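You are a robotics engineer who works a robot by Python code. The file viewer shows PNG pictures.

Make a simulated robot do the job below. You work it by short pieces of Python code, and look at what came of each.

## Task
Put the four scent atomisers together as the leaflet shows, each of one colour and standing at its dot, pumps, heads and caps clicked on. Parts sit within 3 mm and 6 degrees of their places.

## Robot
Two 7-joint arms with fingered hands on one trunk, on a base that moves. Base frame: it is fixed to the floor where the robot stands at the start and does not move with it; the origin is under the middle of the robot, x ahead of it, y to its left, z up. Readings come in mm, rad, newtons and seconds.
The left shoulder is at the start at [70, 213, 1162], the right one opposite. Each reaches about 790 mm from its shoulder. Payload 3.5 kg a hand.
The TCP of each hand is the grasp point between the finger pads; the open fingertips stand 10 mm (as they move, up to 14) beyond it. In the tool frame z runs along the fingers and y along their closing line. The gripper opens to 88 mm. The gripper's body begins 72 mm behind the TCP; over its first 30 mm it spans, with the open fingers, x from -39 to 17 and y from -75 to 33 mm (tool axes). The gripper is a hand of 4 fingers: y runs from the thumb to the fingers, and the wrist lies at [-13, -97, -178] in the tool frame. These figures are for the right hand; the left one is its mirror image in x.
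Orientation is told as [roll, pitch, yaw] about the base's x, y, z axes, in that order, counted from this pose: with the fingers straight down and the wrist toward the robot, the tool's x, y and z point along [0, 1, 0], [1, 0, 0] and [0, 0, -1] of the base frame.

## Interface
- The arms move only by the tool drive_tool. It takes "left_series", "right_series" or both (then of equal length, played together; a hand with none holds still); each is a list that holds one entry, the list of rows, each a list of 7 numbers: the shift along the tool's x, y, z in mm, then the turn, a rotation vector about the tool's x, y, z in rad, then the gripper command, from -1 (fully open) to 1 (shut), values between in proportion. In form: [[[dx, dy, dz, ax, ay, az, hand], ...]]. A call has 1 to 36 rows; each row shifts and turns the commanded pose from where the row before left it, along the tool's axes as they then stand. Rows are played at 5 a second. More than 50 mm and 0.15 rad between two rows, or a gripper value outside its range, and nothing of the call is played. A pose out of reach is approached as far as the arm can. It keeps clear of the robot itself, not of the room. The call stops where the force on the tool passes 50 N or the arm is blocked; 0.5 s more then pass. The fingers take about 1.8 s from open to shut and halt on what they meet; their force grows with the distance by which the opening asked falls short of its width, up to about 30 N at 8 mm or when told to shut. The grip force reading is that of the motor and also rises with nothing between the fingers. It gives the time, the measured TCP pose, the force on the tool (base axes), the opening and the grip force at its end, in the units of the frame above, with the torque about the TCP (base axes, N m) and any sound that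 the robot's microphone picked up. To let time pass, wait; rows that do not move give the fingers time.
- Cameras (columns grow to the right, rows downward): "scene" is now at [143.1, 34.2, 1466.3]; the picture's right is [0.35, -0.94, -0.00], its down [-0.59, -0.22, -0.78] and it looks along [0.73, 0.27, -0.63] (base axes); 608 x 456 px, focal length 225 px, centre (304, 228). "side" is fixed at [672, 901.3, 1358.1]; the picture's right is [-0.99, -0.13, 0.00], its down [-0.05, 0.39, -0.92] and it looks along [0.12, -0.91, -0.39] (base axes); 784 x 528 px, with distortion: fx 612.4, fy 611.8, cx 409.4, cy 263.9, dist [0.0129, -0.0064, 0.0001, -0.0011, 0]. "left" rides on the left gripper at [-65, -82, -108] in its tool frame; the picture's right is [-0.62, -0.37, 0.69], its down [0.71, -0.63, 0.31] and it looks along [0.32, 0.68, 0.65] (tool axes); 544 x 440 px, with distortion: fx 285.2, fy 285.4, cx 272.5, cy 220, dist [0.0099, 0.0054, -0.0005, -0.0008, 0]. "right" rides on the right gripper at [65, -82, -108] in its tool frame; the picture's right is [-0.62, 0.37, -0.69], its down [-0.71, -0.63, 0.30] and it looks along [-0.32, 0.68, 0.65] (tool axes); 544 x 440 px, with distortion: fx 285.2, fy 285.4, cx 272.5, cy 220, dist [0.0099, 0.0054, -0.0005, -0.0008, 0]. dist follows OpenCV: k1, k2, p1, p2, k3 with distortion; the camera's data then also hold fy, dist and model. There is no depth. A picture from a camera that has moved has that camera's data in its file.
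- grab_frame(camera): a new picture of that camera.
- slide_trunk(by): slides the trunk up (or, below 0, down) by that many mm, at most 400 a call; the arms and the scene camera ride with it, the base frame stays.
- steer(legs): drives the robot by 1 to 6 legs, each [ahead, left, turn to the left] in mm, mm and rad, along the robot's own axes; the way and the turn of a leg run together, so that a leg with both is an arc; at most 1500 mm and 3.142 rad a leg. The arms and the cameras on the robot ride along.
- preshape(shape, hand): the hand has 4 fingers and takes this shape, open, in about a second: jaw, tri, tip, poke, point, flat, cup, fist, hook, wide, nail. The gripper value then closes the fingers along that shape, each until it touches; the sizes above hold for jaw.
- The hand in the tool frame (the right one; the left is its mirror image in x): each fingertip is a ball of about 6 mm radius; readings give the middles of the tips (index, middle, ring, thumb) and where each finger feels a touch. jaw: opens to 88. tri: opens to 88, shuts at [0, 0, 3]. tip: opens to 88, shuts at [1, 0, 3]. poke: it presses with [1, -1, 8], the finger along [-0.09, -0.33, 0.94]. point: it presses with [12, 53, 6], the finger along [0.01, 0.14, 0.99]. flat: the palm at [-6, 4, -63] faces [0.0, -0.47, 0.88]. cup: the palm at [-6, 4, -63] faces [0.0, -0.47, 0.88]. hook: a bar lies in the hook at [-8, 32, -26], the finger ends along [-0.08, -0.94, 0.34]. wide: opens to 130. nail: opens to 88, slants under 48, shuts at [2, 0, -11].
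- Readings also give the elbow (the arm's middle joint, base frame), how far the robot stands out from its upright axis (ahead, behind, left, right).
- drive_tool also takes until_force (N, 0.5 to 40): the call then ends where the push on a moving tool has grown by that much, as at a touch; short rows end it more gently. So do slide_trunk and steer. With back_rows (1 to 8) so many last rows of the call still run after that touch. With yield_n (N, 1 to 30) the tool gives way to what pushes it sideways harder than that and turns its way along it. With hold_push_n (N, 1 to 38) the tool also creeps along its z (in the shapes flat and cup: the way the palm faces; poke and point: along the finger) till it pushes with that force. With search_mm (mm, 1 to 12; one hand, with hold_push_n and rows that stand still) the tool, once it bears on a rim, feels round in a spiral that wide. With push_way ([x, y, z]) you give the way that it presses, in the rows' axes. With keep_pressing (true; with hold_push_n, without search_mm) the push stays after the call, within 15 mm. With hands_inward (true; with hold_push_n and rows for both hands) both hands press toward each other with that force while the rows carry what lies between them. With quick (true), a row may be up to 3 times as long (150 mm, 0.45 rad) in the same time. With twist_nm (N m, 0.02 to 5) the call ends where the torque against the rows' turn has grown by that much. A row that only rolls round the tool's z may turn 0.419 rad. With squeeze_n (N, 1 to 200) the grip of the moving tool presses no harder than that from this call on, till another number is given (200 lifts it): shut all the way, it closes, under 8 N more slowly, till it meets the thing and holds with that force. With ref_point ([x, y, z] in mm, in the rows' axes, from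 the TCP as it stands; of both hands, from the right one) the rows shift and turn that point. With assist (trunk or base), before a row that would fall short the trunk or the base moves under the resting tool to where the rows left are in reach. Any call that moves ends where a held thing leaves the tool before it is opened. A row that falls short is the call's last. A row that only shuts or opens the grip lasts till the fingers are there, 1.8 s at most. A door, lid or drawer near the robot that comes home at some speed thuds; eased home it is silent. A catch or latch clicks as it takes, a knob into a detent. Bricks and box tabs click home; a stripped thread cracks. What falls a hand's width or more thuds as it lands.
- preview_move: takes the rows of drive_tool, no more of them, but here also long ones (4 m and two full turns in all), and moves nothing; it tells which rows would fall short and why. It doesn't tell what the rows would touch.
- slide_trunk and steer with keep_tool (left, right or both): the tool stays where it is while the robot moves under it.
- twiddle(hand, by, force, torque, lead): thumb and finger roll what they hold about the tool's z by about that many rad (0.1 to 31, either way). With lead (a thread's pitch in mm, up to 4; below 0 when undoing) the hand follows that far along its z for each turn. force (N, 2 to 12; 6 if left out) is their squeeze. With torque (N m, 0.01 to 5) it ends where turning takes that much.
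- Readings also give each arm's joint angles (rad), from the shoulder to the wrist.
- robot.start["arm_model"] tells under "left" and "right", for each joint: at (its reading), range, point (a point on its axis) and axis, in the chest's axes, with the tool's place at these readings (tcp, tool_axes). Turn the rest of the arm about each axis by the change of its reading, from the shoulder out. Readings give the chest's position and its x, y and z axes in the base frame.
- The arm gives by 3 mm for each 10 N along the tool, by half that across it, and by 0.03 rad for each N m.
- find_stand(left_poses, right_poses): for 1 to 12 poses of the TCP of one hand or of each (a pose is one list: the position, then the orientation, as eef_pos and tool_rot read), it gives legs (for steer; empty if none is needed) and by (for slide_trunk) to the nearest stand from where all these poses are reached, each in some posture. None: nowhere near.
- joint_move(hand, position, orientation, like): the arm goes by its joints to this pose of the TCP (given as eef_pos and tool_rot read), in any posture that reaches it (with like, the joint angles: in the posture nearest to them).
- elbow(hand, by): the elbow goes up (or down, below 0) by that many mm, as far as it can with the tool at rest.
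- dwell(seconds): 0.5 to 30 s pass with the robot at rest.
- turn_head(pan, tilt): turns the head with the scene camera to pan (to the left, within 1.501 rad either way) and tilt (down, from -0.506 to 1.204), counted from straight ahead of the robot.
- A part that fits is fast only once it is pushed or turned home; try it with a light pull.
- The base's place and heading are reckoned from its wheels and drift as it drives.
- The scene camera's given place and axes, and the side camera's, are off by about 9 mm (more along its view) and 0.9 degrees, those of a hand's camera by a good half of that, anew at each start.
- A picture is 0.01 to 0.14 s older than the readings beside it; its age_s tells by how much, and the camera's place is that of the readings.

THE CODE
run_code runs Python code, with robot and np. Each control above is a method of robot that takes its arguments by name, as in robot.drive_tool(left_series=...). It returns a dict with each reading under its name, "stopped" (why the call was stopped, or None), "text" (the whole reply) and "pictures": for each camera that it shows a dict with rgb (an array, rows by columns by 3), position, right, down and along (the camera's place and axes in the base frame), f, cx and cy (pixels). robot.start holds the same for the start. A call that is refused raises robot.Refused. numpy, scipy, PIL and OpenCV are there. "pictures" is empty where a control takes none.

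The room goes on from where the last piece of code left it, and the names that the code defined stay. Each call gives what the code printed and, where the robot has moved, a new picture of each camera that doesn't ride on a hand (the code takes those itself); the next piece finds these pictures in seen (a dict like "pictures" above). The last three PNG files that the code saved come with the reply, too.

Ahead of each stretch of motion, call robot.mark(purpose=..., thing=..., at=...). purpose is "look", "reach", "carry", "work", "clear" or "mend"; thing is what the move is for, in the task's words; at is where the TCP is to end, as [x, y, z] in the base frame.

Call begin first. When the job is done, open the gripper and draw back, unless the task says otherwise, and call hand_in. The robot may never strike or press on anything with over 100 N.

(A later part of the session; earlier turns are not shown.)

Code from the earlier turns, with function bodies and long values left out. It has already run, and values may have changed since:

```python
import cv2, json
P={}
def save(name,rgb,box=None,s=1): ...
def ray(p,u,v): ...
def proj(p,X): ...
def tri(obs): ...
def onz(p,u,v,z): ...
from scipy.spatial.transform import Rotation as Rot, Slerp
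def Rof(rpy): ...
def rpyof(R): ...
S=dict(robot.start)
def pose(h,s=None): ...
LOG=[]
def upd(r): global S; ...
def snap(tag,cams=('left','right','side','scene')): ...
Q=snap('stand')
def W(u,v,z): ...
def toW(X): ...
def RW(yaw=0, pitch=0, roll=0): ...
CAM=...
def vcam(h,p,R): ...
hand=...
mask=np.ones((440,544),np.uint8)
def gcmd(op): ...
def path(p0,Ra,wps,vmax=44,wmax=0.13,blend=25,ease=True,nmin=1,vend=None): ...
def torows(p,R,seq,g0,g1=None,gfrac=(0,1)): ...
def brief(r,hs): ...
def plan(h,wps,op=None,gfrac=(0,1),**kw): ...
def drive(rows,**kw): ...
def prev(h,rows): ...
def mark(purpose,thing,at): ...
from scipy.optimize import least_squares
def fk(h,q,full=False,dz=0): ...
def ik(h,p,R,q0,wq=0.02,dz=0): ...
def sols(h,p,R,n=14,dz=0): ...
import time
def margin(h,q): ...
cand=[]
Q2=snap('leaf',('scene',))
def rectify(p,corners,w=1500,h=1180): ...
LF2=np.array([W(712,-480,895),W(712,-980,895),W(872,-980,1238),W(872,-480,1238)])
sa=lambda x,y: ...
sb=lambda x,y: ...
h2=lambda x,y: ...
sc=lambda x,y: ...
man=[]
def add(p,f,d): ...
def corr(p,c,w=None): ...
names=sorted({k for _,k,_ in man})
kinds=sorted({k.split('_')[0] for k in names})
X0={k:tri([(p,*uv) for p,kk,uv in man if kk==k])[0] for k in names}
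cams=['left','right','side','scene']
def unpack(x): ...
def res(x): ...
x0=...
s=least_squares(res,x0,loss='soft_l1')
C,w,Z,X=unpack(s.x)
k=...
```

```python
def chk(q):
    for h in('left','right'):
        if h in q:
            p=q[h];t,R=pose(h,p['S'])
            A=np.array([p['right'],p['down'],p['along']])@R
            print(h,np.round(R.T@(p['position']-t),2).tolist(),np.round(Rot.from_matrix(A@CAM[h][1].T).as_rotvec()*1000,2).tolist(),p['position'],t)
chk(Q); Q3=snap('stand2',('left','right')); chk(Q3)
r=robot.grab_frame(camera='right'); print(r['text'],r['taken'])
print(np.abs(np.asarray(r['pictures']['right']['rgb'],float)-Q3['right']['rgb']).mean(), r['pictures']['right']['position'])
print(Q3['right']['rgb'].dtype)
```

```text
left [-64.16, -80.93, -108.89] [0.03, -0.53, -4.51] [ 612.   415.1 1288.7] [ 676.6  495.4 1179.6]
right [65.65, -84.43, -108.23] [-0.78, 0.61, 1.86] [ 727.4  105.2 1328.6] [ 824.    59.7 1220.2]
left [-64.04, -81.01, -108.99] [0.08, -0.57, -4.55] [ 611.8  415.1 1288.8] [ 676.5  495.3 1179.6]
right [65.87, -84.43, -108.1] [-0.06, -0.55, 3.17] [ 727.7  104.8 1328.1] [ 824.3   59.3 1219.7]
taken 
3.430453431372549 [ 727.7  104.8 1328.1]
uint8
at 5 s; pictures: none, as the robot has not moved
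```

```python
open('vis.py','w').write('''
import numpy as np, cv2
from scipy.spatial.transform import Rotation as Rot
from scipy.ndimage import map_coordinates
from PIL import Image, ImageDraw
# shape: list of (type, radius, z0, z1); names are dims in V. type c: solid cylinder outline; o: whole circle at z1 ; n: near arc at z1
SHAPE={'sleeve':[('c','sl_r','zero','sl_h'),('o','sl_ri','sl_h','sl_h')],
 'vial':[('c','vi_r','vi_b','vi_h'),('c','vi_rn','vi_h','vi_H'),('o','vi_ri','vi_H','vi_H')],
 'cap':[('c','ca_r','ca_b','ca_h')],
 'head':[('c','he_r','zero','he_h')],
 'pump':[('c','pu_r','zero','pu_h')],
 'ring':[('c','ri_r','zero','ri_h')],
 'dot':[('o','do_r','zero','zero')]}
SOLID={'sleeve':[('sl_r','zero','sl_h')],'vial':[('vi_r','zero','vi_h'),('vi_rn','vi_h','vi_H')],'cap':[('ca_r','zero','ca_h')],'head':[('he_r','zero','he_h')],'pump':[('pu_r','zero','pu_h')],'ring':[('ri_r','zero','ri_h')],'dot':[]}
def feat(p):
    if '_f' not in p:
        a=np.asarray(p['rgb'],float)
        p['_f']=np.stack([0.45*a.mean(2),(a[...,0]-a[...,1])*0.7,(a[...,0]+a[...,1])/2*0.7-a[...,2]*0.7]).astype(np.float32)
    return p['_f']
def base(p):
    if '_A' not in p: p['_A']=Rot.from_matrix(np.array([p['right'],p['down'],p['along']]).T).as_matrix()
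    return np.array(p['position'],float),p['_A']
def rv(v): return cv2.Rodrigues(np.asarray(v,float))[0]
def campose(p,V):
    pos,A=base(p); g=lambda n:np.array([V.get((n,i),0.) for i in range(6)])
    c=g(p['cam'])+g(p['id'])
    pos=pos+A@c[:3];A=A@rv(c[3:]*1e-3)
    if p['tag']=='start' and p['cam']!='side':
        w=g('odo');Z=rv([0,0,w[2]*1e-3]);pos=Z@pos+[w[0],w[1],0];A=Z@A
    return pos,A
def pj(p,cp,X):
    c=(np.atleast_2d(X)-cp[0])@cp[1]; z=np.maximum(c[:,2],1e-3); x=c[:,0]/z;y=c[:,1]/z
    d=p.get('dist')
    if d is not None:
        r2=np.minimum(x*x+y*y,4);k=1+d[0]*r2+d[1]*r2*r2
        x,y=x*k+2*d[2]*x*y+d[3]*(r2+2*x*x),y*k+d[2]*(r2+2*y*y)+2*d[3]*x*y
    return np.c_[p['f']*x+p['cx'],p.get('fy',p['f'])*y+p['cy']]
def kind(o): return o.split('_')[0]
ZREF={}
def opose(o,V):
    c=np.array([V[(o,0)],V[(o,1)],V.get((o,2),0.)+sum(V[k] for k in ZREF.get(o,()))])
    return c,rv([V.get((o,3),0.)*1e-3,V.get((o,4),0.)*1e-3,0])
def hidden(X,eye,objs,V,skip=None):
    H=np.zeros(len(X),bool)
    for o in objs:
        c,R=opose(o,V)
        for r,a,b in SOLID[kind(o)]:
            if o==skip: rr=V[r]-0.4;z0=V[a]+.3;z1=V[b]-.3
            else: rr=V[r]+0.8;z0=V[a];z1=V[b]+0.8
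            P=(X-c)@R;D=(eye-X)@R;L=np.linalg.norm(D,axis=1);D=D/L[:,None]
            A=D[:,0]**2+D[:,1]**2+1e-12;B=P[:,0]*D[:,0]+P[:,1]*D[:,1];C=P[:,0]**2+P[:,1]**2-rr*rr
            q=B*B-A*C;ok=q>0;s=np.sqrt(np.maximum(q,0));t0=(-B-s)/A;t1=(-B+s)/A
            dz=np.where(abs(D[:,2])<1e-6,1e-6,D[:,2]);u0=(z0-P[:,2])/dz;u1=(z1-P[:,2])/dz
            lo=np.maximum(np.maximum(t0,np.minimum(u0,u1)),0);hi=np.minimum(np.minimum(t1,np.maximum(u0,u1)),L)
            if o!=skip and kind(o) in('ring','sleeve'):
                # a thing standing inside is seen above the rim
                hi=np.where(C<0,np.where(u1>t1,hi,-1),hi)
            H|=ok&(hi>lo+0.05)
    return H
def samples(p,V,o,objs,step=1.5):
    cp=campose(p,V);c,R=opose(o,V);e=(cp[0]-c)@R;d=np.hypot(e[0],e[1]);az=np.arctan2(e[1],e[0]);out=[]
    if ((c-cp[0])@cp[1])[2]<40: return []
    ppm=p['f']/np.linalg.norm(e)
    for ty,rn,a,b in SHAPE[kind(o)]:
        r=V[rn];da=np.arccos(min(r/d,1)) if d>r else 0.;n=int(max(10,min(60,2*np.pi*r*ppm/step)))
        ph=az+np.linspace(-np.pi,np.pi,n,endpoint=False)+0.01;rel=np.abs((ph-az+np.pi)%(2*np.pi)-np.pi)
        if ty=='o': out.append((rn,a,b,ph,np.ones(n),0))
        elif ty=='n': k=rel<da-.1;out.append((rn,a,b,ph[k],np.ones(k.sum()),0))
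        else:
            if ty!='s':
                k=rel>da+.1;out.append((rn,a,b,ph[k],np.ones(k.sum()),0))
                k=rel<da-.2
                if not(rn=='vi_rn') : out.append((rn,a,b,ph[k],np.zeros(k.sum()),0))
            if d>r*1.3:
                m=int(max(2,min(30,(V[b]-V[a])*ppm*d/np.linalg.norm(e)/step)));f=(np.arange(m)+.5)/m*.9+.05
                for sg in(1,-1): out.append((rn,a,b,np.full(m,az+sg*da),f,1))
    res=[]
    for rn,a,b,ph,f,side in out:
        if len(ph)==0: continue
        g=dict(p=p,o=o,rn=rn,a=a,b=b,ph=ph,f=f,side=side)
        X=pts(g,V);T=np.tile(R[:,2],(len(ph),1)) if side else np.c_[-np.sin(ph),np.cos(ph),0*ph]@R.T
        uv=pj(p,cp,X);t=pj(p,cp,X+0.1*T)-uv;t/=np.linalg.norm(t,axis=1)[:,None]+1e-9;nn=np.c_[-t[:,1],t[:,0]]
        ctr=pj(p,cp,c+np.outer(V[a]+f*(V[b]-V[a]),R[:,2]));nn*=np.sign(((uv-ctr)*nn).sum(1)+1e-9)[:,None]
        h,w=p['rgb'].shape[:2];k=(uv[:,0]>4)&(uv[:,0]<w-5)&(uv[:,1]>4)&(uv[:,1]<h-5)
        if not k.any(): continue
        k&=~hidden(X,cp[0],objs,V,o)
        if p.get('mask') is not None: k[k]=p['mask'][uv[k,1].round().astype(int),uv[k,0].round().astype(int)]>0
        if k.any(): g.update(ph=ph[k],f=f[k],uv=uv[k],n=nn[k]);res.append(g)
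    return res
def pts(g,V):
    c,R=opose(g['o'],V);r=V[g['rn']]
    return c+np.c_[r*np.cos(g['ph']),r*np.sin(g['ph']),V[g['a']]+g['f']*(V[g['b']]-V[g['a']])]@R.T
def edges(g,rng,thr=7):
    F=feat(g['p']);t=np.arange(-rng-2,rng+2.01,0.25);n=g['n'];tg=np.c_[-n[:,1],n[:,0]];pr=0
    for s in(-.6,0,.6):
        q=g['uv'][:,None]+t[None,:,None]*n[:,None]+s*tg[:,None]
        pr=pr+np.stack([map_coordinates(f,[q[...,1],q[...,0]],order=1,mode='nearest') for f in F],-1)/3
    G=np.zeros_like(pr);G[:,2:-2]=pr[:,4:]-pr[:,:-4];M=np.linalg.norm(G,axis=2)
    pk=np.zeros_like(M,bool);pk[:,1:-1]=(M[:,1:-1]>=M[:,:-2])&(M[:,1:-1]>=M[:,2:])
    sc=M*pk*np.exp(-.5*(t/(rng*.8))**2)*(abs(t)<=rng);i=sc.argmax(1);ar=np.arange(len(i));m=M[ar,i]
    dirn=G[ar,i]/(m[:,None]+1e-9);Pm=(G*dirn[:,None]).sum(2)
    w=np.maximum(Pm-0.4*m[:,None],0)*(abs(t[None]-t[i][:,None])<=1.6);off=(w*t).sum(1)/(w.sum(1)+1e-9)
    k=(sc[ar,i]>0)&(m>thr)
    for key in('ph','f','uv','n'): g[key]=g[key][k]
    g['e']=g['uv']+off[k,None]*g['n'];g['w']=np.minimum(m[k]/20,1)
    return k.any()
def gres(g,V,cp=None):
    return ((pj(g['p'],cp or campose(g['p'],V),pts(g,V))-g['e'])*g['n']).sum(1)
def fit(V,views,free,rngs=(3,2,1.5,1.5),extra=None,sig=0.6,inner=2):
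    """views: [(pic,[objs to fit],[objs that hide])]; free: {key:(prior mean,sigma)}"""
    keys=list(free);ix={k:i for i,k in enumerate(keys)};N=len(keys)
    for rng in rngs:
        G=[g for p,os,al in views for o in os for g in samples(p,V,o,al) if edges(g,rng)]
        for it in range(inner):
            H=np.diag([1/free[k][1]**2 for k in keys]);b=np.array([(free[k][0]-V.get(k,0.))/free[k][1]**2 for k in keys]);cache={};allr=[]
            for g in G:
                p=g['p']
                if p['id'] not in cache:
                    cp=campose(p,V);d={}
                    for n in(p['cam'],p['id'],'odo'):
                        if n=='odo' and p['tag']!='start': continue
                        for i in range(6):
                            k=(n,i)
                            if k in ix: v=V.get(k,0.);V[k]=v+.01;d[k]=campose(p,V);V[k]=v
                    cache[p['id']]=(cp,d)
                cp,d=cache[p['id']];X=pts(g,V);f=lambda cp,X:((pj(p,cp,X)-g['e'])*g['n']).sum(1)
                r=f(cp,X);J=[];I=[]
                for k,c2 in d.items(): J.append((f(c2,X)-r)/.01);I.append(ix[k])
                for k in {g['rn'],g['a'],g['b'],*ZREF.get(g['o'],()),*[(g['o'],i) for i in range(5)]}:
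                    if k in ix: v=V.get(k,0.);V[k]=v+.01;J.append((f(cp,pts(g,V))-r)/.01);V[k]=v;I.append(ix[k])
                g['r']=r;allr.append(r)
                if not I: continue
                J=np.array(J).T;w=g['w']*p.get('wt',1)/sig**2/(1+(r/(0.25*rng))**2)
                H[np.ix_(I,I)]+=J.T@(J*w[:,None]);b[I]-=J.T@(w*r)
            if extra:
                r=extra(V);J=np.zeros((len(r),N))
                for k in keys: v=V.get(k,0.);V[k]=v+.01;J[:,ix[k]]=(extra(V)-r)/.01;V[k]=v
                H+=J.T@J;b-=J.T@r
            dx=np.linalg.solve(H,b)
            for k,x in zip(keys,dx): V[k]=V.get(k,0.)+float(x)
    sd=dict(zip(keys,np.sqrt(np.diag(np.linalg.inv(H)))))
    return G,sd,float(np.median(np.abs(np.concatenate(allr)))) if allr else -1
def overlay(p,V,G,box=None,s=3,model=None):
    h,w=p['rgb'].shape[:2];box=[int(x) for x in (box or (0,0,w,h))]
    im=Image.fromarray(np.asarray(p['rgb'])).crop(box);im=im.resize((im.width*s,im.height*s),Image.BICUBIC);d=ImageDraw.Draw(im);cp=campose(p,V)
    for g in G:
        if g['p'] is p:
            uv=pj(p,cp,pts(g,V));r=gres(g,V,cp) if 'e' in g else np.zeros(len(uv))
            for (x,y),e in zip(uv,r):
                x=(x-box[0]+.5)*s;y=(y-box[1]+.5)*s;d.ellipse([x-1,y-1,x+1,y+1],fill=(0,255,0) if abs(e)<.5 else(255,0,0))
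    return im
''')
import importlib,sys
sys.path.insert(0,'.')
import vis; importlib.reload(vis)
for i,p in enumerate(LOG): p['id']=f'pic{i}'
def snap(tag,cams=('left','right','side','scene')):
    out={}
    for c in cams:
        p=dict(robot.grab_frame(camera=c)['pictures'][c]); p.update(cam=c,tag=tag,S=dict(S),id=f'pic{len(LOG)}')
        out[c]=p; LOG.append(p)
    return out
V=dict(zero=0.,ztray=921.5,zplate=931.,zrack=977.,sl_r=11.3,sl_h=48.,sl_ri=9.,vi_r=8.3,vi_b=1.,vi_h=55.,vi_H=62.,vi_rn=5.,vi_ri=2.2,ca_r=12.3,ca_b=3.,ca_h=37.,he_r=6.,he_h=10.,pu_r=7.5,pu_h=9.,ri_r=16.5,ri_h=20.,do_r=9.5)
for k in names:
    V[(k,0)],V[(k,1)]=map(float,X[k][:2]); vis.ZREF[k]=[{'dot':'zplate','ring':'zplate','pump':'zrack'}.get(vis.kind(k),'ztray')]
for c in cams:
    for i in range(6): V[(c,i)]=float(C[c][i])
for i in range(3): V[('odo',i)]=float(w[i])
mL=np.ones((440,544),np.uint8);cv2.fillPoly(mL,[np.c_[544-hand[:,0],hand[:,1]].astype(np.int32)],0)
er=lambda m:cv2.erode(m,np.ones((11,11),np.uint8))
for q in(P,Q): q['left']['mask']=er(mL);q['right']['mask']=er(mask)
for q in(P,Q,Q2): q['scene']['wt']=0.5
pics0=[P['side'],P['left'],P['right'],Q['left'],Q['right'],Q['scene'],Q2['scene'],P['scene']]
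free={k:(V[k],2.) for k in V if isinstance(k,str) and k!='zero'}
for k in names: free[(k,0)]=(V[(k,0)],10);free[(k,1)]=(V[(k,1)],10)
for c in cams:
    for i in range(6): free[(c,i)]=(0,((3,5) if c in('left','right') else (6,9))[i//3])
for i in range(3): free[('odo',i)]=(0,7)
for p in pics0[1:]:
    for i in range(6): free[(p['id'],i)]=(0,(0.7,2.0)[i//3])
t0=time.time()
G,sd,med=vis.fit(V,[(p,names,names) for p in pics0],free,rngs=(2.5,2,1.5))
print(time.time()-t0,med,{k:round(V[k],2) for k in V if isinstance(k,str)})
for c in cams+['odo']+[p['id'] for p in pics0]: print(c,[round(V.get((c,i),0),1) for i in range(6)])
vis.overlay(P['side'],V,G,(240,215,620,500),4).save('a.png')
vis.overlay(Q['right'],V,G,(0,110,290,440),4).save('b.png')
vis.overlay(P['left'],V,G,(240,0,544,300),4).save('c.png')
```

```text
5.760244131088257 0.1557580369792821 {'zero': 0.0, 'ztray': 921.37, 'zplate': 931.19, 'zrack': 976.98, 'sl_r': 11.77, 'sl_h': 49.21, 'sl_ri': 9.32, 'vi_r': 8.86, 'vi_b': 3.67, 'vi_h': 56.21, 'vi_H': 63.76, 'vi_rn': 5.62, 'vi_ri': 2.6, 'ca_r': 11.61, 'ca_b': 5.41, 'ca_h': 39.23, 'he_r': 6.17, 'he_h': 11.3, 'pu_r': 8.14, 'pu_h': 11.22, 'ri_r': 17.11, 'ri_h': 19.36, 'do_r': 9.64}
left [-3.5, -0.4, -2.1, -0.5, -5.0, 3.1]
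right [-1.3, 1.4, 2.9, -4.6, 2.6, -2.4]
side [8.9, 4.0, 2.9, 3.4, -9.6, 2.2]
scene [-1.9, 0.8, -0.5, -15.6, 2.5, -1.5]
odo [-3.0, 0.7, 2.5, 0, 0, 0]
pic1 [0, 0, 0, 0, 0, 0]
pic2 [-0.4, -0.0, -0.0, -0.3, -1.6, 0.5]
pic3 [0.1, 0.1, -0.5, -0.3, -0.6, -0.9]
pic4 [0.2, -0.0, -0.1, 0.2, 0.8, -0.0]
pic5 [-0.2, -0.0, 0.6, -0.4, 1.0, 0.5]
pic7 [-0.1, -0.1, 0.0, -0.1, -0.6, 0.2]
pic8 [-0.2, 0.1, -0.1, -0.8, -0.5, 0.2]
pic0 [0.3, -0.0, 0.1, 0.1, 1.2, -0.5]
at 5 s; pictures: a.png, b.png, c.png
```

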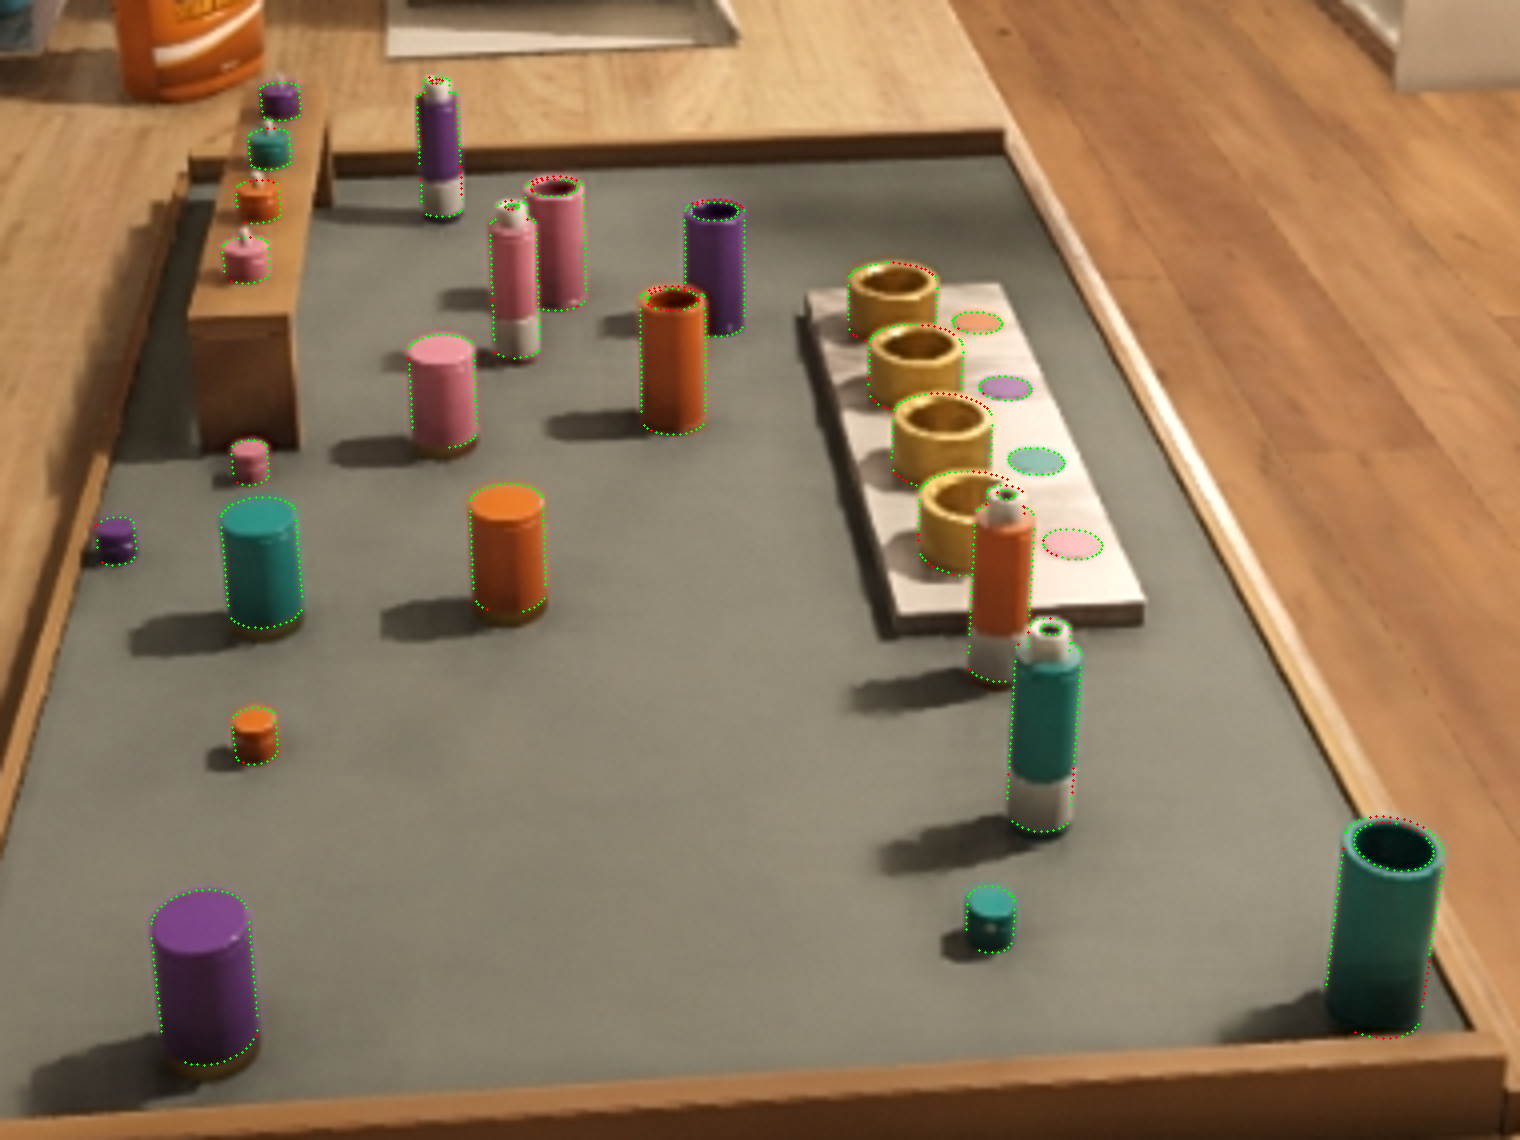

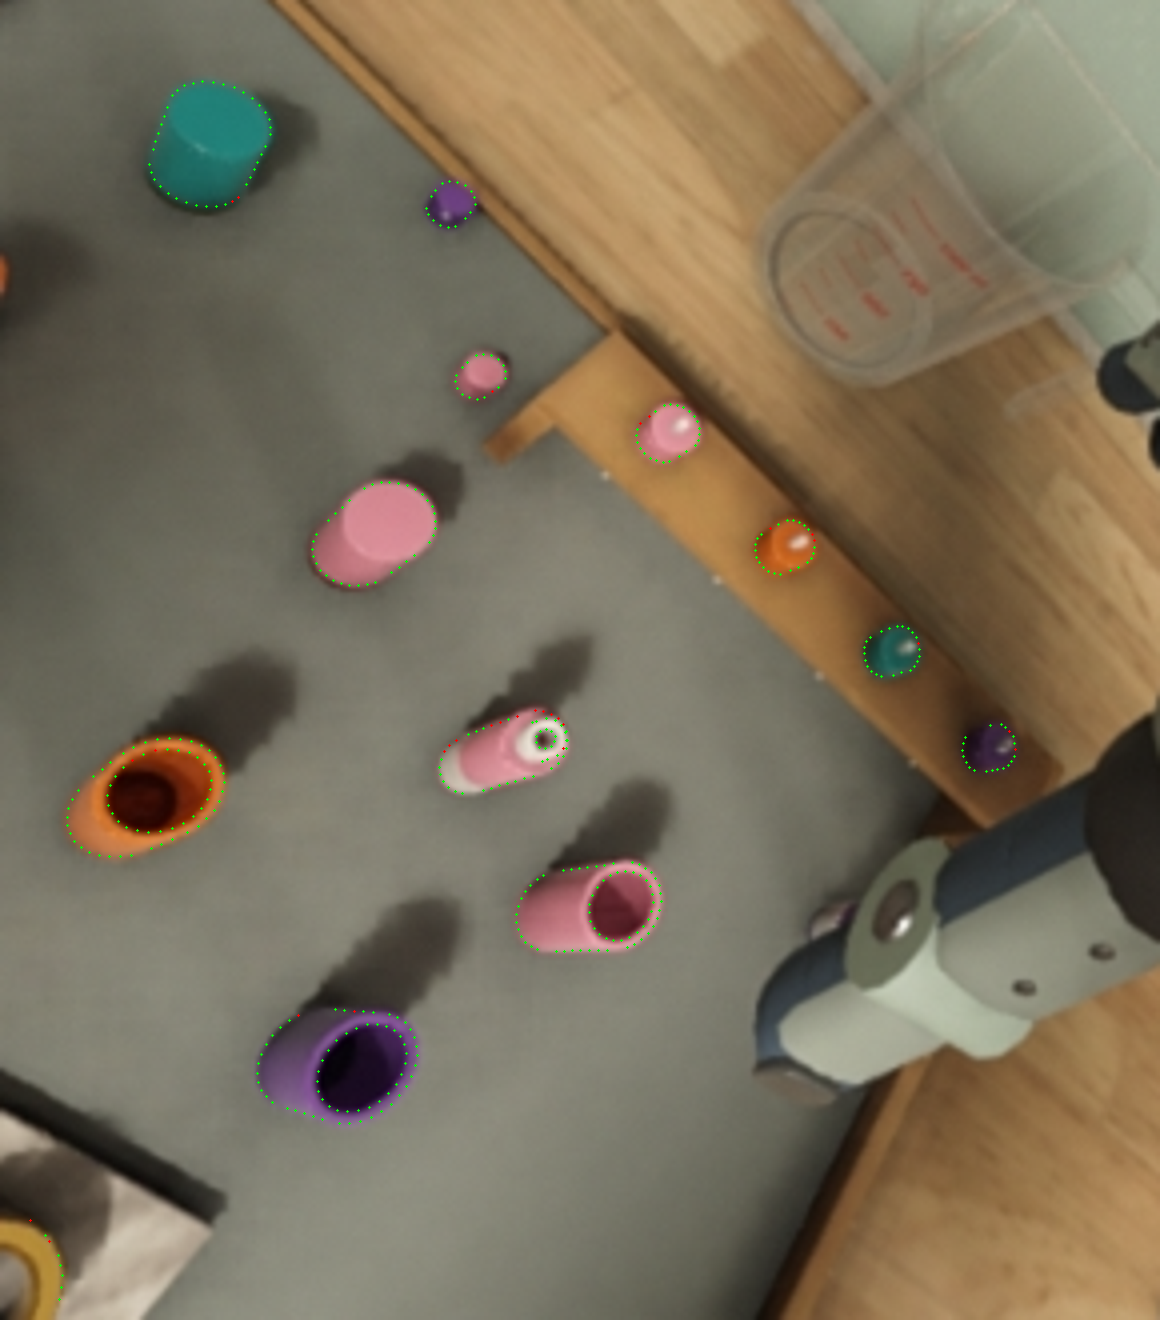

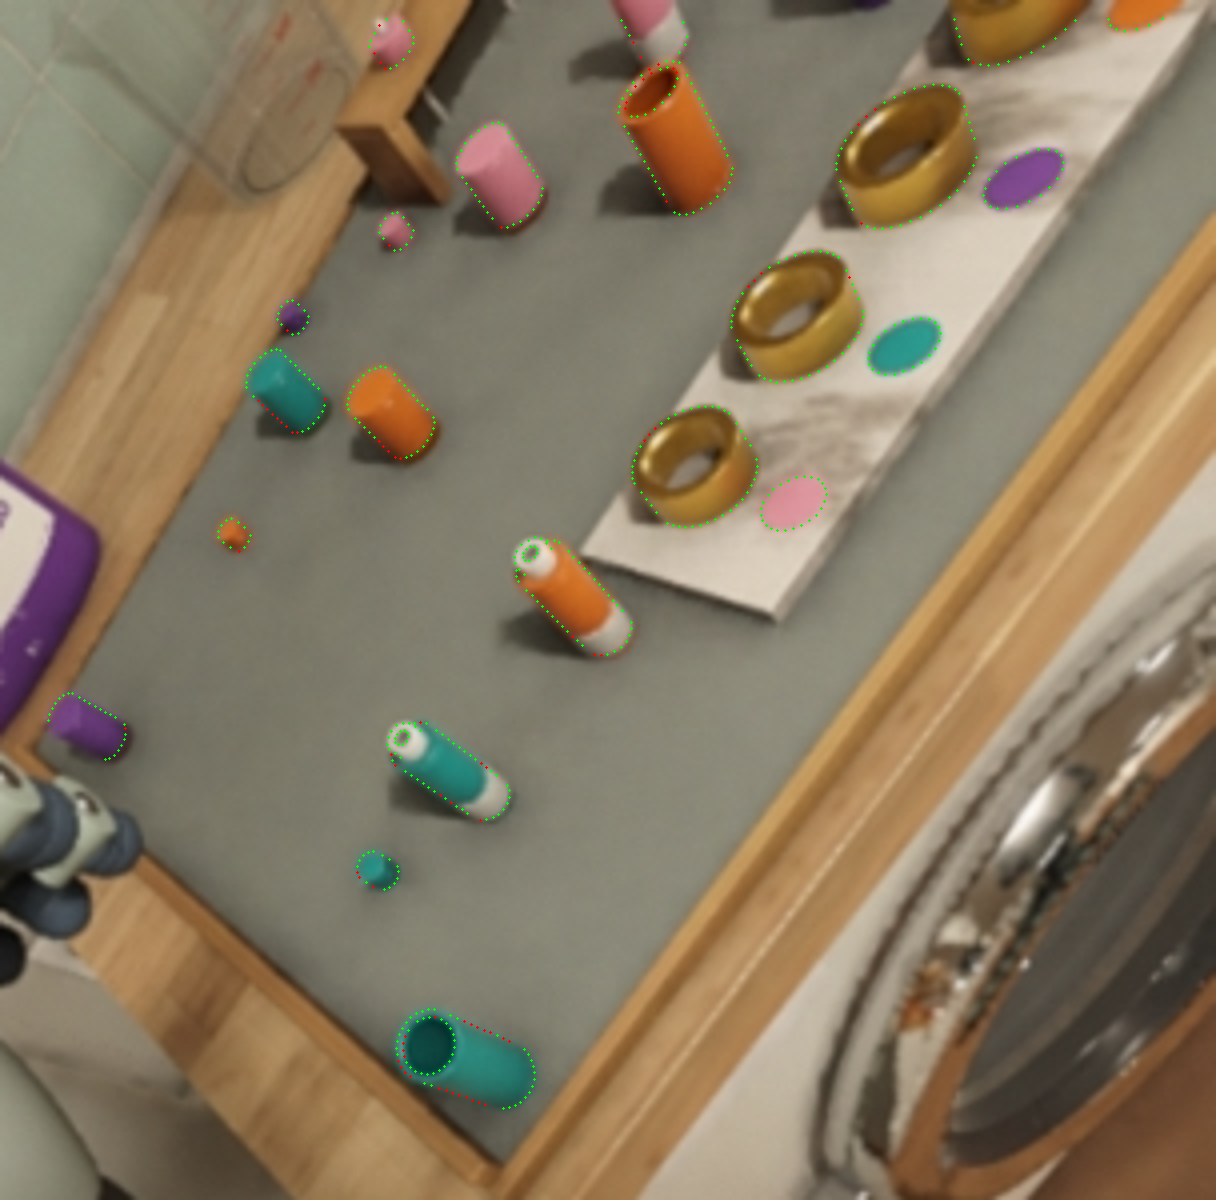

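```python
def opos(o): return vis.opose(o,V)[0]
for k in names: print(k,toW(opos(k)),end=' | ')
print()
t=opos('sleeve_o')+[0,0,V['sl_h']+22]
mark('reach','orange sleeve',t)
r=upd(robot.preshape(shape='tri',hand='right')); print(S['right_fingertips'],S['right_opening']); 
A0=snap('tri',('right',))
rows=plan('right',[(t,RW(10))],op=46)
r=prev('right',rows)
if 'short' not in r['text']:
    drive({'right':rows}); print(S['right_fingertips'],S['right_joint angles'],toW(t))
    A=snap('hov_so'); chk(A)
    def tipsov(p,h,s=3,box=None,G=()):
        im=vis.overlay(p,V,G,box,s); from PIL import ImageDraw
        d=ImageDraw.Draw(im); t,R=pose(h,p['S']); cp=vis.campose(p,V); b=box or (0,0)
        for f in p['S'][h+'_fingertips']:
            Xw=t+R@np.array(f); x,y=vis.pj(p,cp,Xw)[0]; rr=6*p['f']/((Xw-cp[0])@cp[1])[2]*s
            x=(x-b[0]+.5)*s;y=(y-b[1]+.5)*s; d.ellipse([x-rr,y-rr,x+rr,y+rr],outline=(255,255,0))
        return im
    Gs=[g for o in names for g in vis.samples(A['right'],V,o,names)]
    tipsov(A['right'],'right',3,(0,0,480,440),Gs).save('a.png')
    tipsov(A['side'],'right',6,(320,170,520,340)).save('b.png')
    tipsov(A0['right'],'right',4,(160,140,420,420)).save('c.png')
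```

```text
cap_o [848.1  51.  921.4] | cap_p [869.9 -59.7 921.4] | cap_t [925.9  52.7 921.4] | cap_u [924.9 245.3 921.4] | dot_o [ 662.  -122.9  931.2] | dot_p [662.6  44.5 931.2] | dot_t [662.6 -11.5 931.2] | dot_u [662.3 -67.2 931.2] | head_o [923.7 122.3 921.4] | head_p [938.6 -43.3 921.4] | head_t [725.  221.4 921.4] | head_u [978.9   7.  921.4] | pump_o [ 939.9 -149.6  977. ] | pump_p [940.1 -95.1 977. ] | pump_t [ 939.7 -204.5  977. ] | pump_u [ 939.  -259.1  977. ] | ring_o [ 696.  -123.1  931.2] | ring_p [696.8  44.2 931.2] | ring_t [696.5 -11.6 931.2] | ring_u [696.3 -67.4 931.2] | sleeve_o [785.7 -72.1 921.4] | sleeve_p [ 825.  -181.3  921.4] | sleeve_t [633.5 255.3 921.4] | sleeve_u [ 762.9 -151.5  921.4] | vial_o [699.2 102.6 921.4] | vial_p [ 842.5 -129.7  921.4] | vial_t [702.  175.3 921.4] | vial_u [ 872.9 -270.5  921.4] | 
[[7.3, 48.8, 1.5], [-7.1, 50.2, 3.2], [-21.6, -6.1, -42.5], [-0.2, -49.4, 1.5]] 86.5
8 rows: every row is in reach
right fingertips at the last pose, as now bent (base frame): [[822.0, 129.0, 991.0], [828.0, 116.0, 990.0], [782.0, 81.0, 1036.0], [733.0, 84.0, 992.0]]
t=8.8 right W=[783.97, -68.91, 992.4] rpy=[0.29, 0.0, 10.08] F=[0.5, -0.2, -0.6] M=[0.0, -0.01, 0.0] open=45.6 gf=0.1 stop=None
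   >> right joints allow a turn about the tool's z of: [0.873, -3.665]
[[7.2, 28.1, 3.9], [-7.2, 28.7, 3.7], [-21.0, -6.5, -46.1], [-0.1, -29.5, 3.1]] [2.517, 0.112, 0.684, 2.115, 0.581, 0.141, 0.082] [785.7 -72.1 992.6]
left [-64.06, -80.91, -108.89] [-0.06, -0.59, -4.51] [ 611.9  415.3 1288.7] [ 676.5  495.5 1179.6]
right [65.67, -81.64, -107.27] [-0.22, -1.94, 1.22] [ 679.4  133.8 1100. ] [779.9 105.4 992.4]
at 9 s; pictures: scene, side, a.png, b.png, c.png
```

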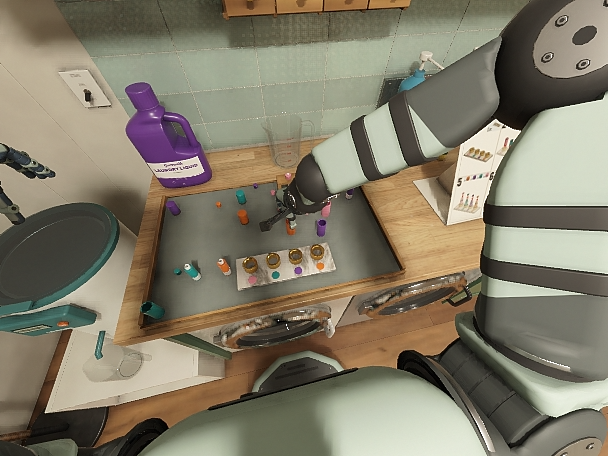

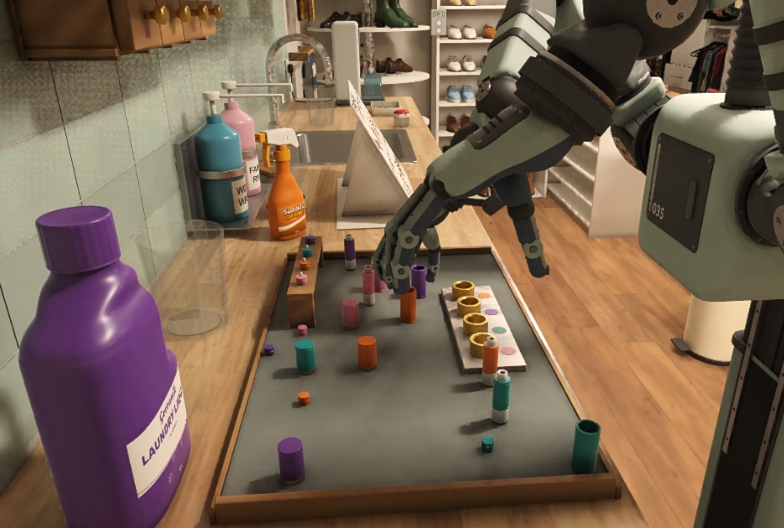

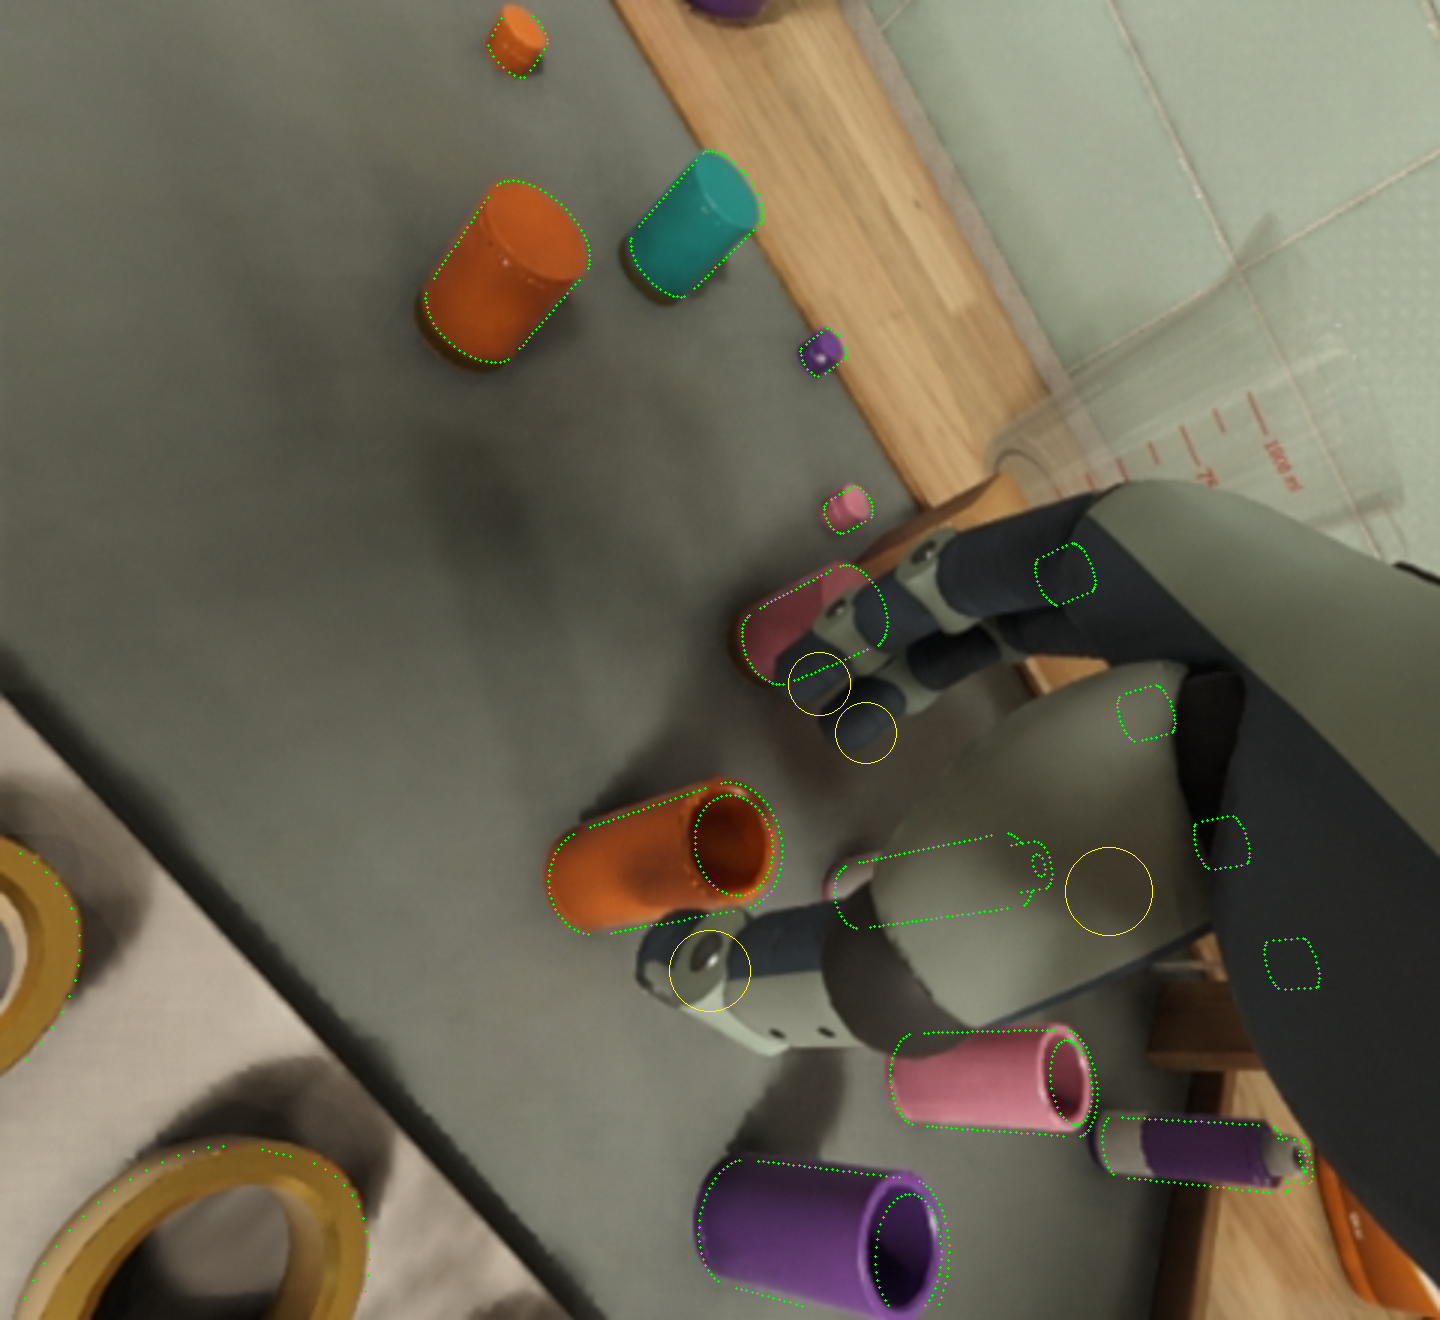

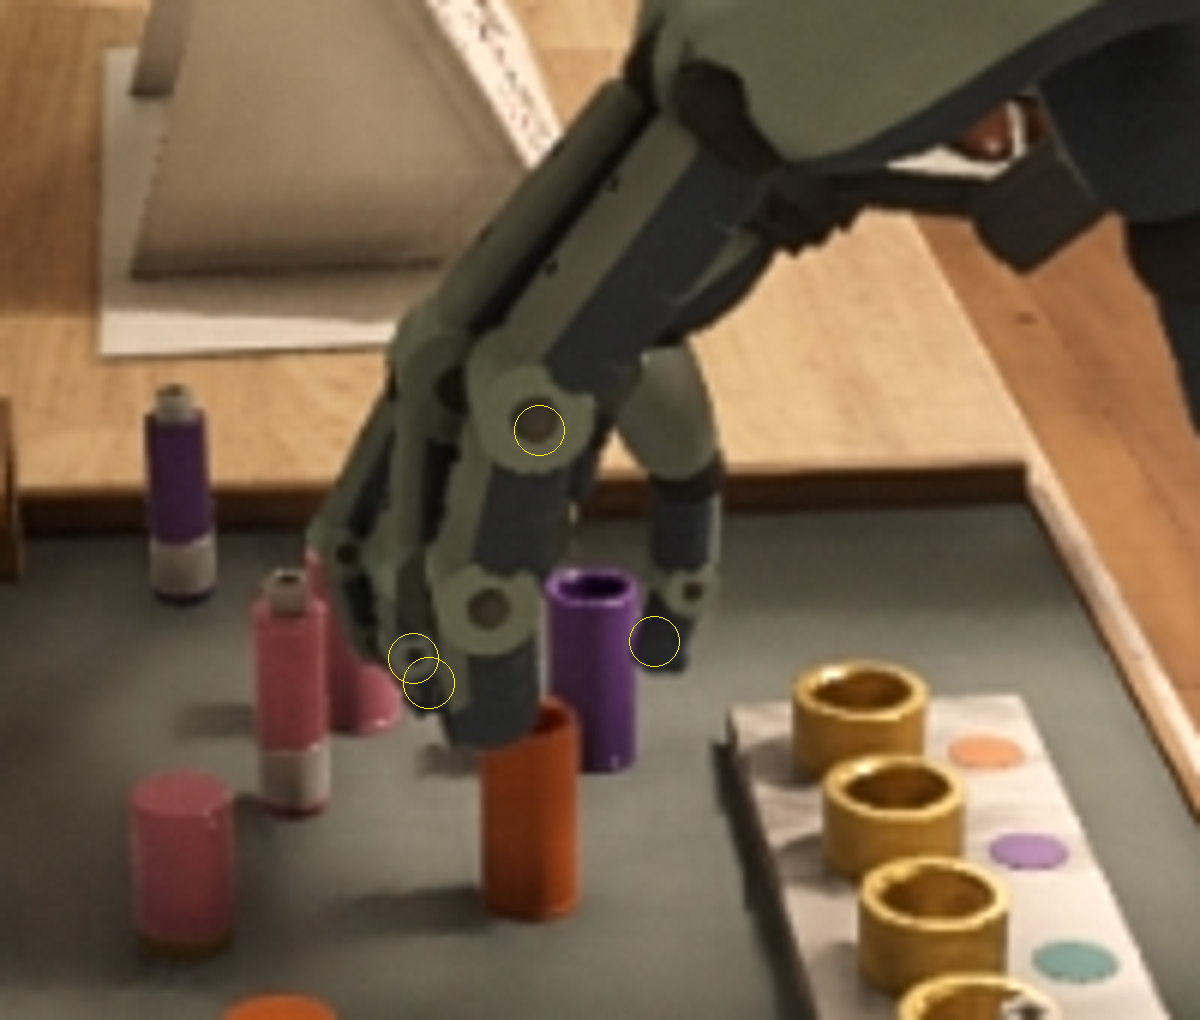

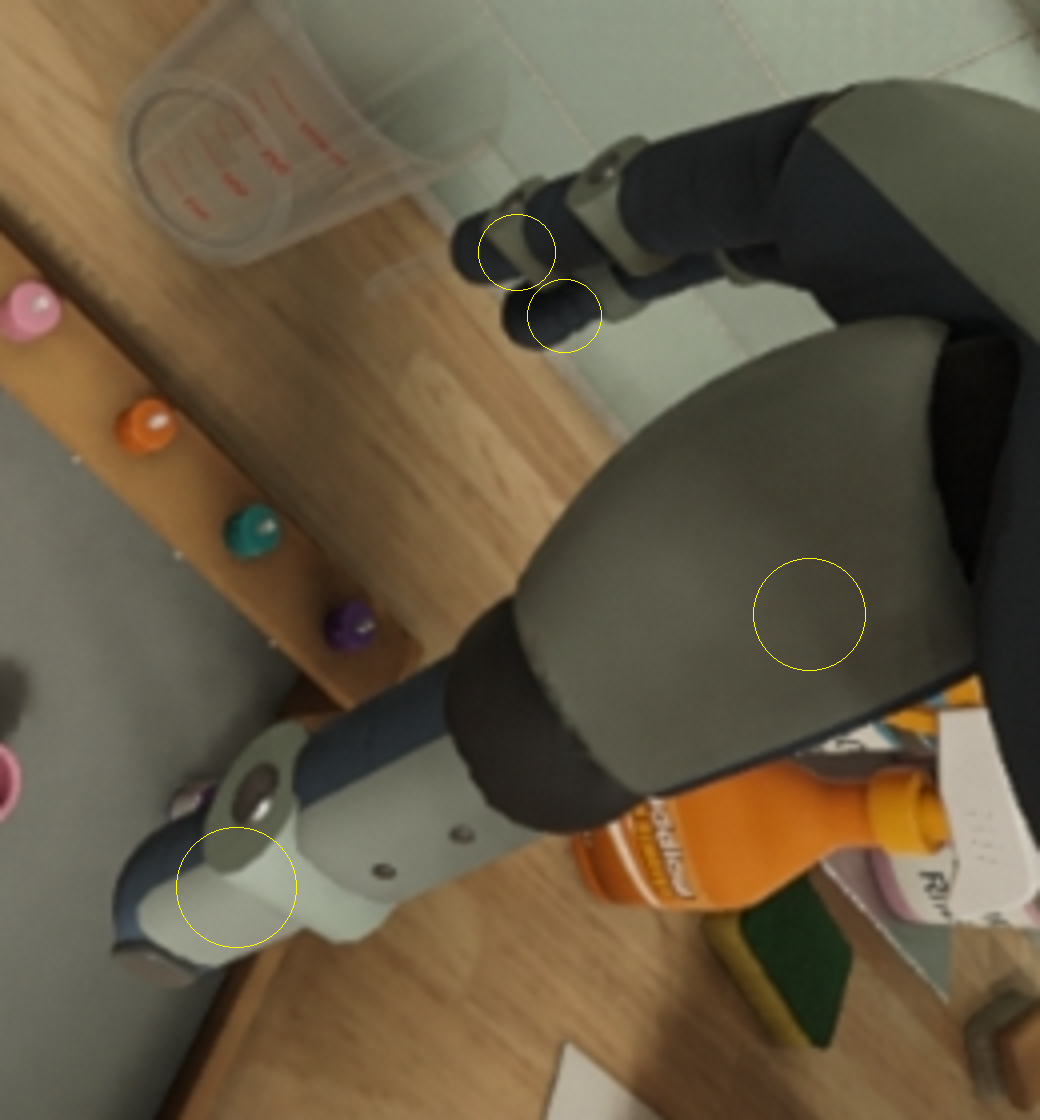

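```python
s=open('vis.py').read()
s=s.replace("    k=(sc[ar,i]>0)&(m>thr)\n","""    k=(sc[ar,i]>0)&(m>thr)
    k&=colok(g,off)
""")
s=s.replace("def gres(","""HUE={'o':(20,14,0.6),'t':(172,22,0.4),'p':(347,20,0.2),'u':(283,28,0.3),'g':(40,12,0.35)}
def colok(g,off):
    p=g['p']
    if '_h' not in p: p['_h']=cv2.cvtColor(cv2.GaussianBlur(np.asarray(p['rgb'],np.float32)/255,(0,0),0.6),cv2.COLOR_RGB2HSV)
    if g['rn'] in('vi_ri','ri_ri'): return np.ones(len(off),bool)
    q=g['uv']+(off-1.8)[:,None]*g['n'];h,w=p['_h'].shape[:2]
    c=p['_h'][np.clip(q[:,1].round().astype(int),0,h-1),np.clip(q[:,0].round().astype(int),0,w-1)]
    h0,dh,s0=HUE['g' if kind(g['o'])=='ring' else g['o'][-1]]
    if kind(g['o'])=='dot': s0*=.5
    if g['rn'] in('vi_rn','pu_rs','pu_rt'): return (c[:,1]<0.4)&(c[:,2]>0.35)
    return (abs((c[:,0]-h0+180)%360-180)<dh)&(c[:,1]>s0)
def gres(""")
s=s.replace("('c','ri_r','zero','ri_h')]","('c','ri_r','zero','ri_h'),('n','ri_ri','ri_h','ri_h')]").replace("('c','vi_r','vi_b','vi_h')","('c','vi_r','vi_w','vi_h')")
open('vis.py','w').write(s); Zr=vis.ZREF; importlib.reload(vis); vis.ZREF.update(Zr)
V['ri_ri']=12.7; V['vi_w']=16.5; V['vi_b']=3.6
free['ri_ri']=(12.7,1);free['vi_w']=(16.5,2);free.pop('vi_b')
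body=np.array([(292,285),(320,245),(345,228),(335,200),(360,163),(385,158),(470,186),(544,213),(544,440),(470,440),(405,312),(320,345),(280,335),(272,305)],np.int32)
MB={'right':np.ones((440,544),np.uint8),'left':np.ones((440,544),np.uint8)}
cv2.fillPoly(MB['right'],[body],0);cv2.fillPoly(MB['left'],[np.c_[544-body[:,0],body[:,1]].astype(np.int32)],0)
A['right']['mask']=MB['right']
def addfree(free,p,s=(0.8,2.0)):
    for i in range(6): free[(p['id'],i)]=(0,s[i//3])
pics=pics0+[A['right']]; addfree(free,A['right'])
f1={};addfree(f1,A['right'],(2,4))
G,sd,med=vis.fit(V,[(A['right'],names,names)],f1,rngs=(5,3,2));print(med,[round(V[(A['right']['id'],i)],2) for i in range(6)])
G,sd,med=vis.fit(V,[(p,names,names) for p in pics],free,rngs=(2,1.5,1.5))
def report(pics):
    print(med,{k:round(V[k],2) for k in V if isinstance(k,str)})
    for c in cams+['odo']+[p['id'] for p in pics]: print(c,[round(V.get((c,i),0),1) for i in range(6)])
report(pics)
vis.overlay(A['right'],V,G,(0,0,480,440),3).save('a.png')
print(toW(opos('sleeve_o')))
```

```text
Traceback (most recent call last):
  File "code16", line 19, in <module>
    open('vis.py','w').write(s); Zr=vis.ZREF; importlib.reload(vis); vis.ZREF.update(Zr)
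                                              ~~~~~~~~~~~~~~~~^^^^^
ImportError: module vis not in sys.modules
at 9 s; pictures: none, as the robot has not moved
```

```python
import types
def loadvis():
    global vis
    Zr=dict(vis.ZREF); m=types.ModuleType('vis'); exec(open('vis.py').read(),m.__dict__); m.ZREF.update(Zr); vis=m
loadvis()
V['ri_ri']=12.7; V['vi_w']=16.5; V['vi_b']=3.6
free['ri_ri']=(12.7,1);free['vi_w']=(16.5,2);free.pop('vi_b')
body=np.array([(292,285),(320,245),(345,228),(335,200),(360,163),(385,158),(470,186),(544,213),(544,440),(470,440),(405,312),(320,345),(280,335),(272,305)],np.int32)
MB={'right':np.ones((440,544),np.uint8),'left':np.ones((440,544),np.uint8)}
cv2.fillPoly(MB['right'],[body],0);cv2.fillPoly(MB['left'],[np.c_[544-body[:,0],body[:,1]].astype(np.int32)],0)
A['right']['mask']=MB['right']
def addfree(free,p,s=(0.8,2.0)):
    for i in range(6): free[(p['id'],i)]=(0,s[i//3])
pics=pics0+[A['right']]; addfree(free,A['right'])
f1={};addfree(f1,A['right'],(2,4))
G,sd,med=vis.fit(V,[(A['right'],names,names)],f1,rngs=(5,3,2));print(med,[round(V[(A['right']['id'],i)],2) for i in range(6)])
G,sd,med=vis.fit(V,[(p,names,names) for p in pics],free,rngs=(2,1.5,1.5))
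def report(pics):
    print(med,{k:round(V[k],2) for k in V if isinstance(k,str)})
    for c in cams+['odo']+[p['id'] for p in pics]: print(c,[round(V.get((c,i),0),1) for i in range(6)])
report(pics)
vis.overlay(A['right'],V,G,(0,0,480,440),3).save('a.png')
print(toW(opos('sleeve_o')))
```

```text
0.24820446395673867 [0.98, 0.29, -1.45, -1.57, 1.24, -1.14]
0.16349521755808188 {'zero': 0.0, 'ztray': 920.96, 'zplate': 931.03, 'zrack': 976.62, 'sl_r': 11.88, 'sl_h': 49.37, 'sl_ri': 9.39, 'vi_r': 8.85, 'vi_b': 3.6, 'vi_h': 56.22, 'vi_H': 63.94, 'vi_rn': 5.6, 'vi_ri': 2.64, 'ca_r': 11.66, 'ca_b': 5.25, 'ca_h': 39.31, 'he_r': 6.17, 'he_h': 11.35, 'pu_r': 8.17, 'pu_h': 11.13, 'ri_r': 17.23, 'ri_h': 19.22, 'do_r': 9.61, 'ri_ri': 12.7, 'vi_w': 20.12}
left [-4.3, -0.4, -2.4, -1.3, -4.8, 3.8]
right [-0.6, 1.0, 2.2, -6.4, 1.9, -2.8]
side [8.0, 4.1, 1.5, 3.1, -8.7, 1.7]
scene [-2.0, 0.5, -1.2, -16.2, 2.3, -1.0]
odo [-3.1, 0.4, 3.0, 0, 0, 0]
pic1 [0, 0, 0, 0, 0, 0]
pic2 [-0.4, 0.0, -0.1, -0.2, -1.2, 0.5]
pic3 [0.1, 0.1, -0.4, -0.1, -1.1, -0.7]
pic4 [0.1, -0.0, -0.0, -0.0, 0.4, 0.1]
pic5 [-0.4, -0.3, 1.2, 0.0, 0.5, 0.9]
pic7 [-0.1, -0.1, 0.0, -0.2, -0.7, 0.1]
pic8 [-0.2, 0.2, -0.1, -1.0, -0.5, 0.2]
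pic0 [0.2, -0.1, 0.0, 0.3, 1.3, -0.4]
pic13 [0.3, 0.3, -0.9, -1.0, 0.8, -0.6]
[785.7 -71.8 921. ]
at 9 s; pictures: a.png
```

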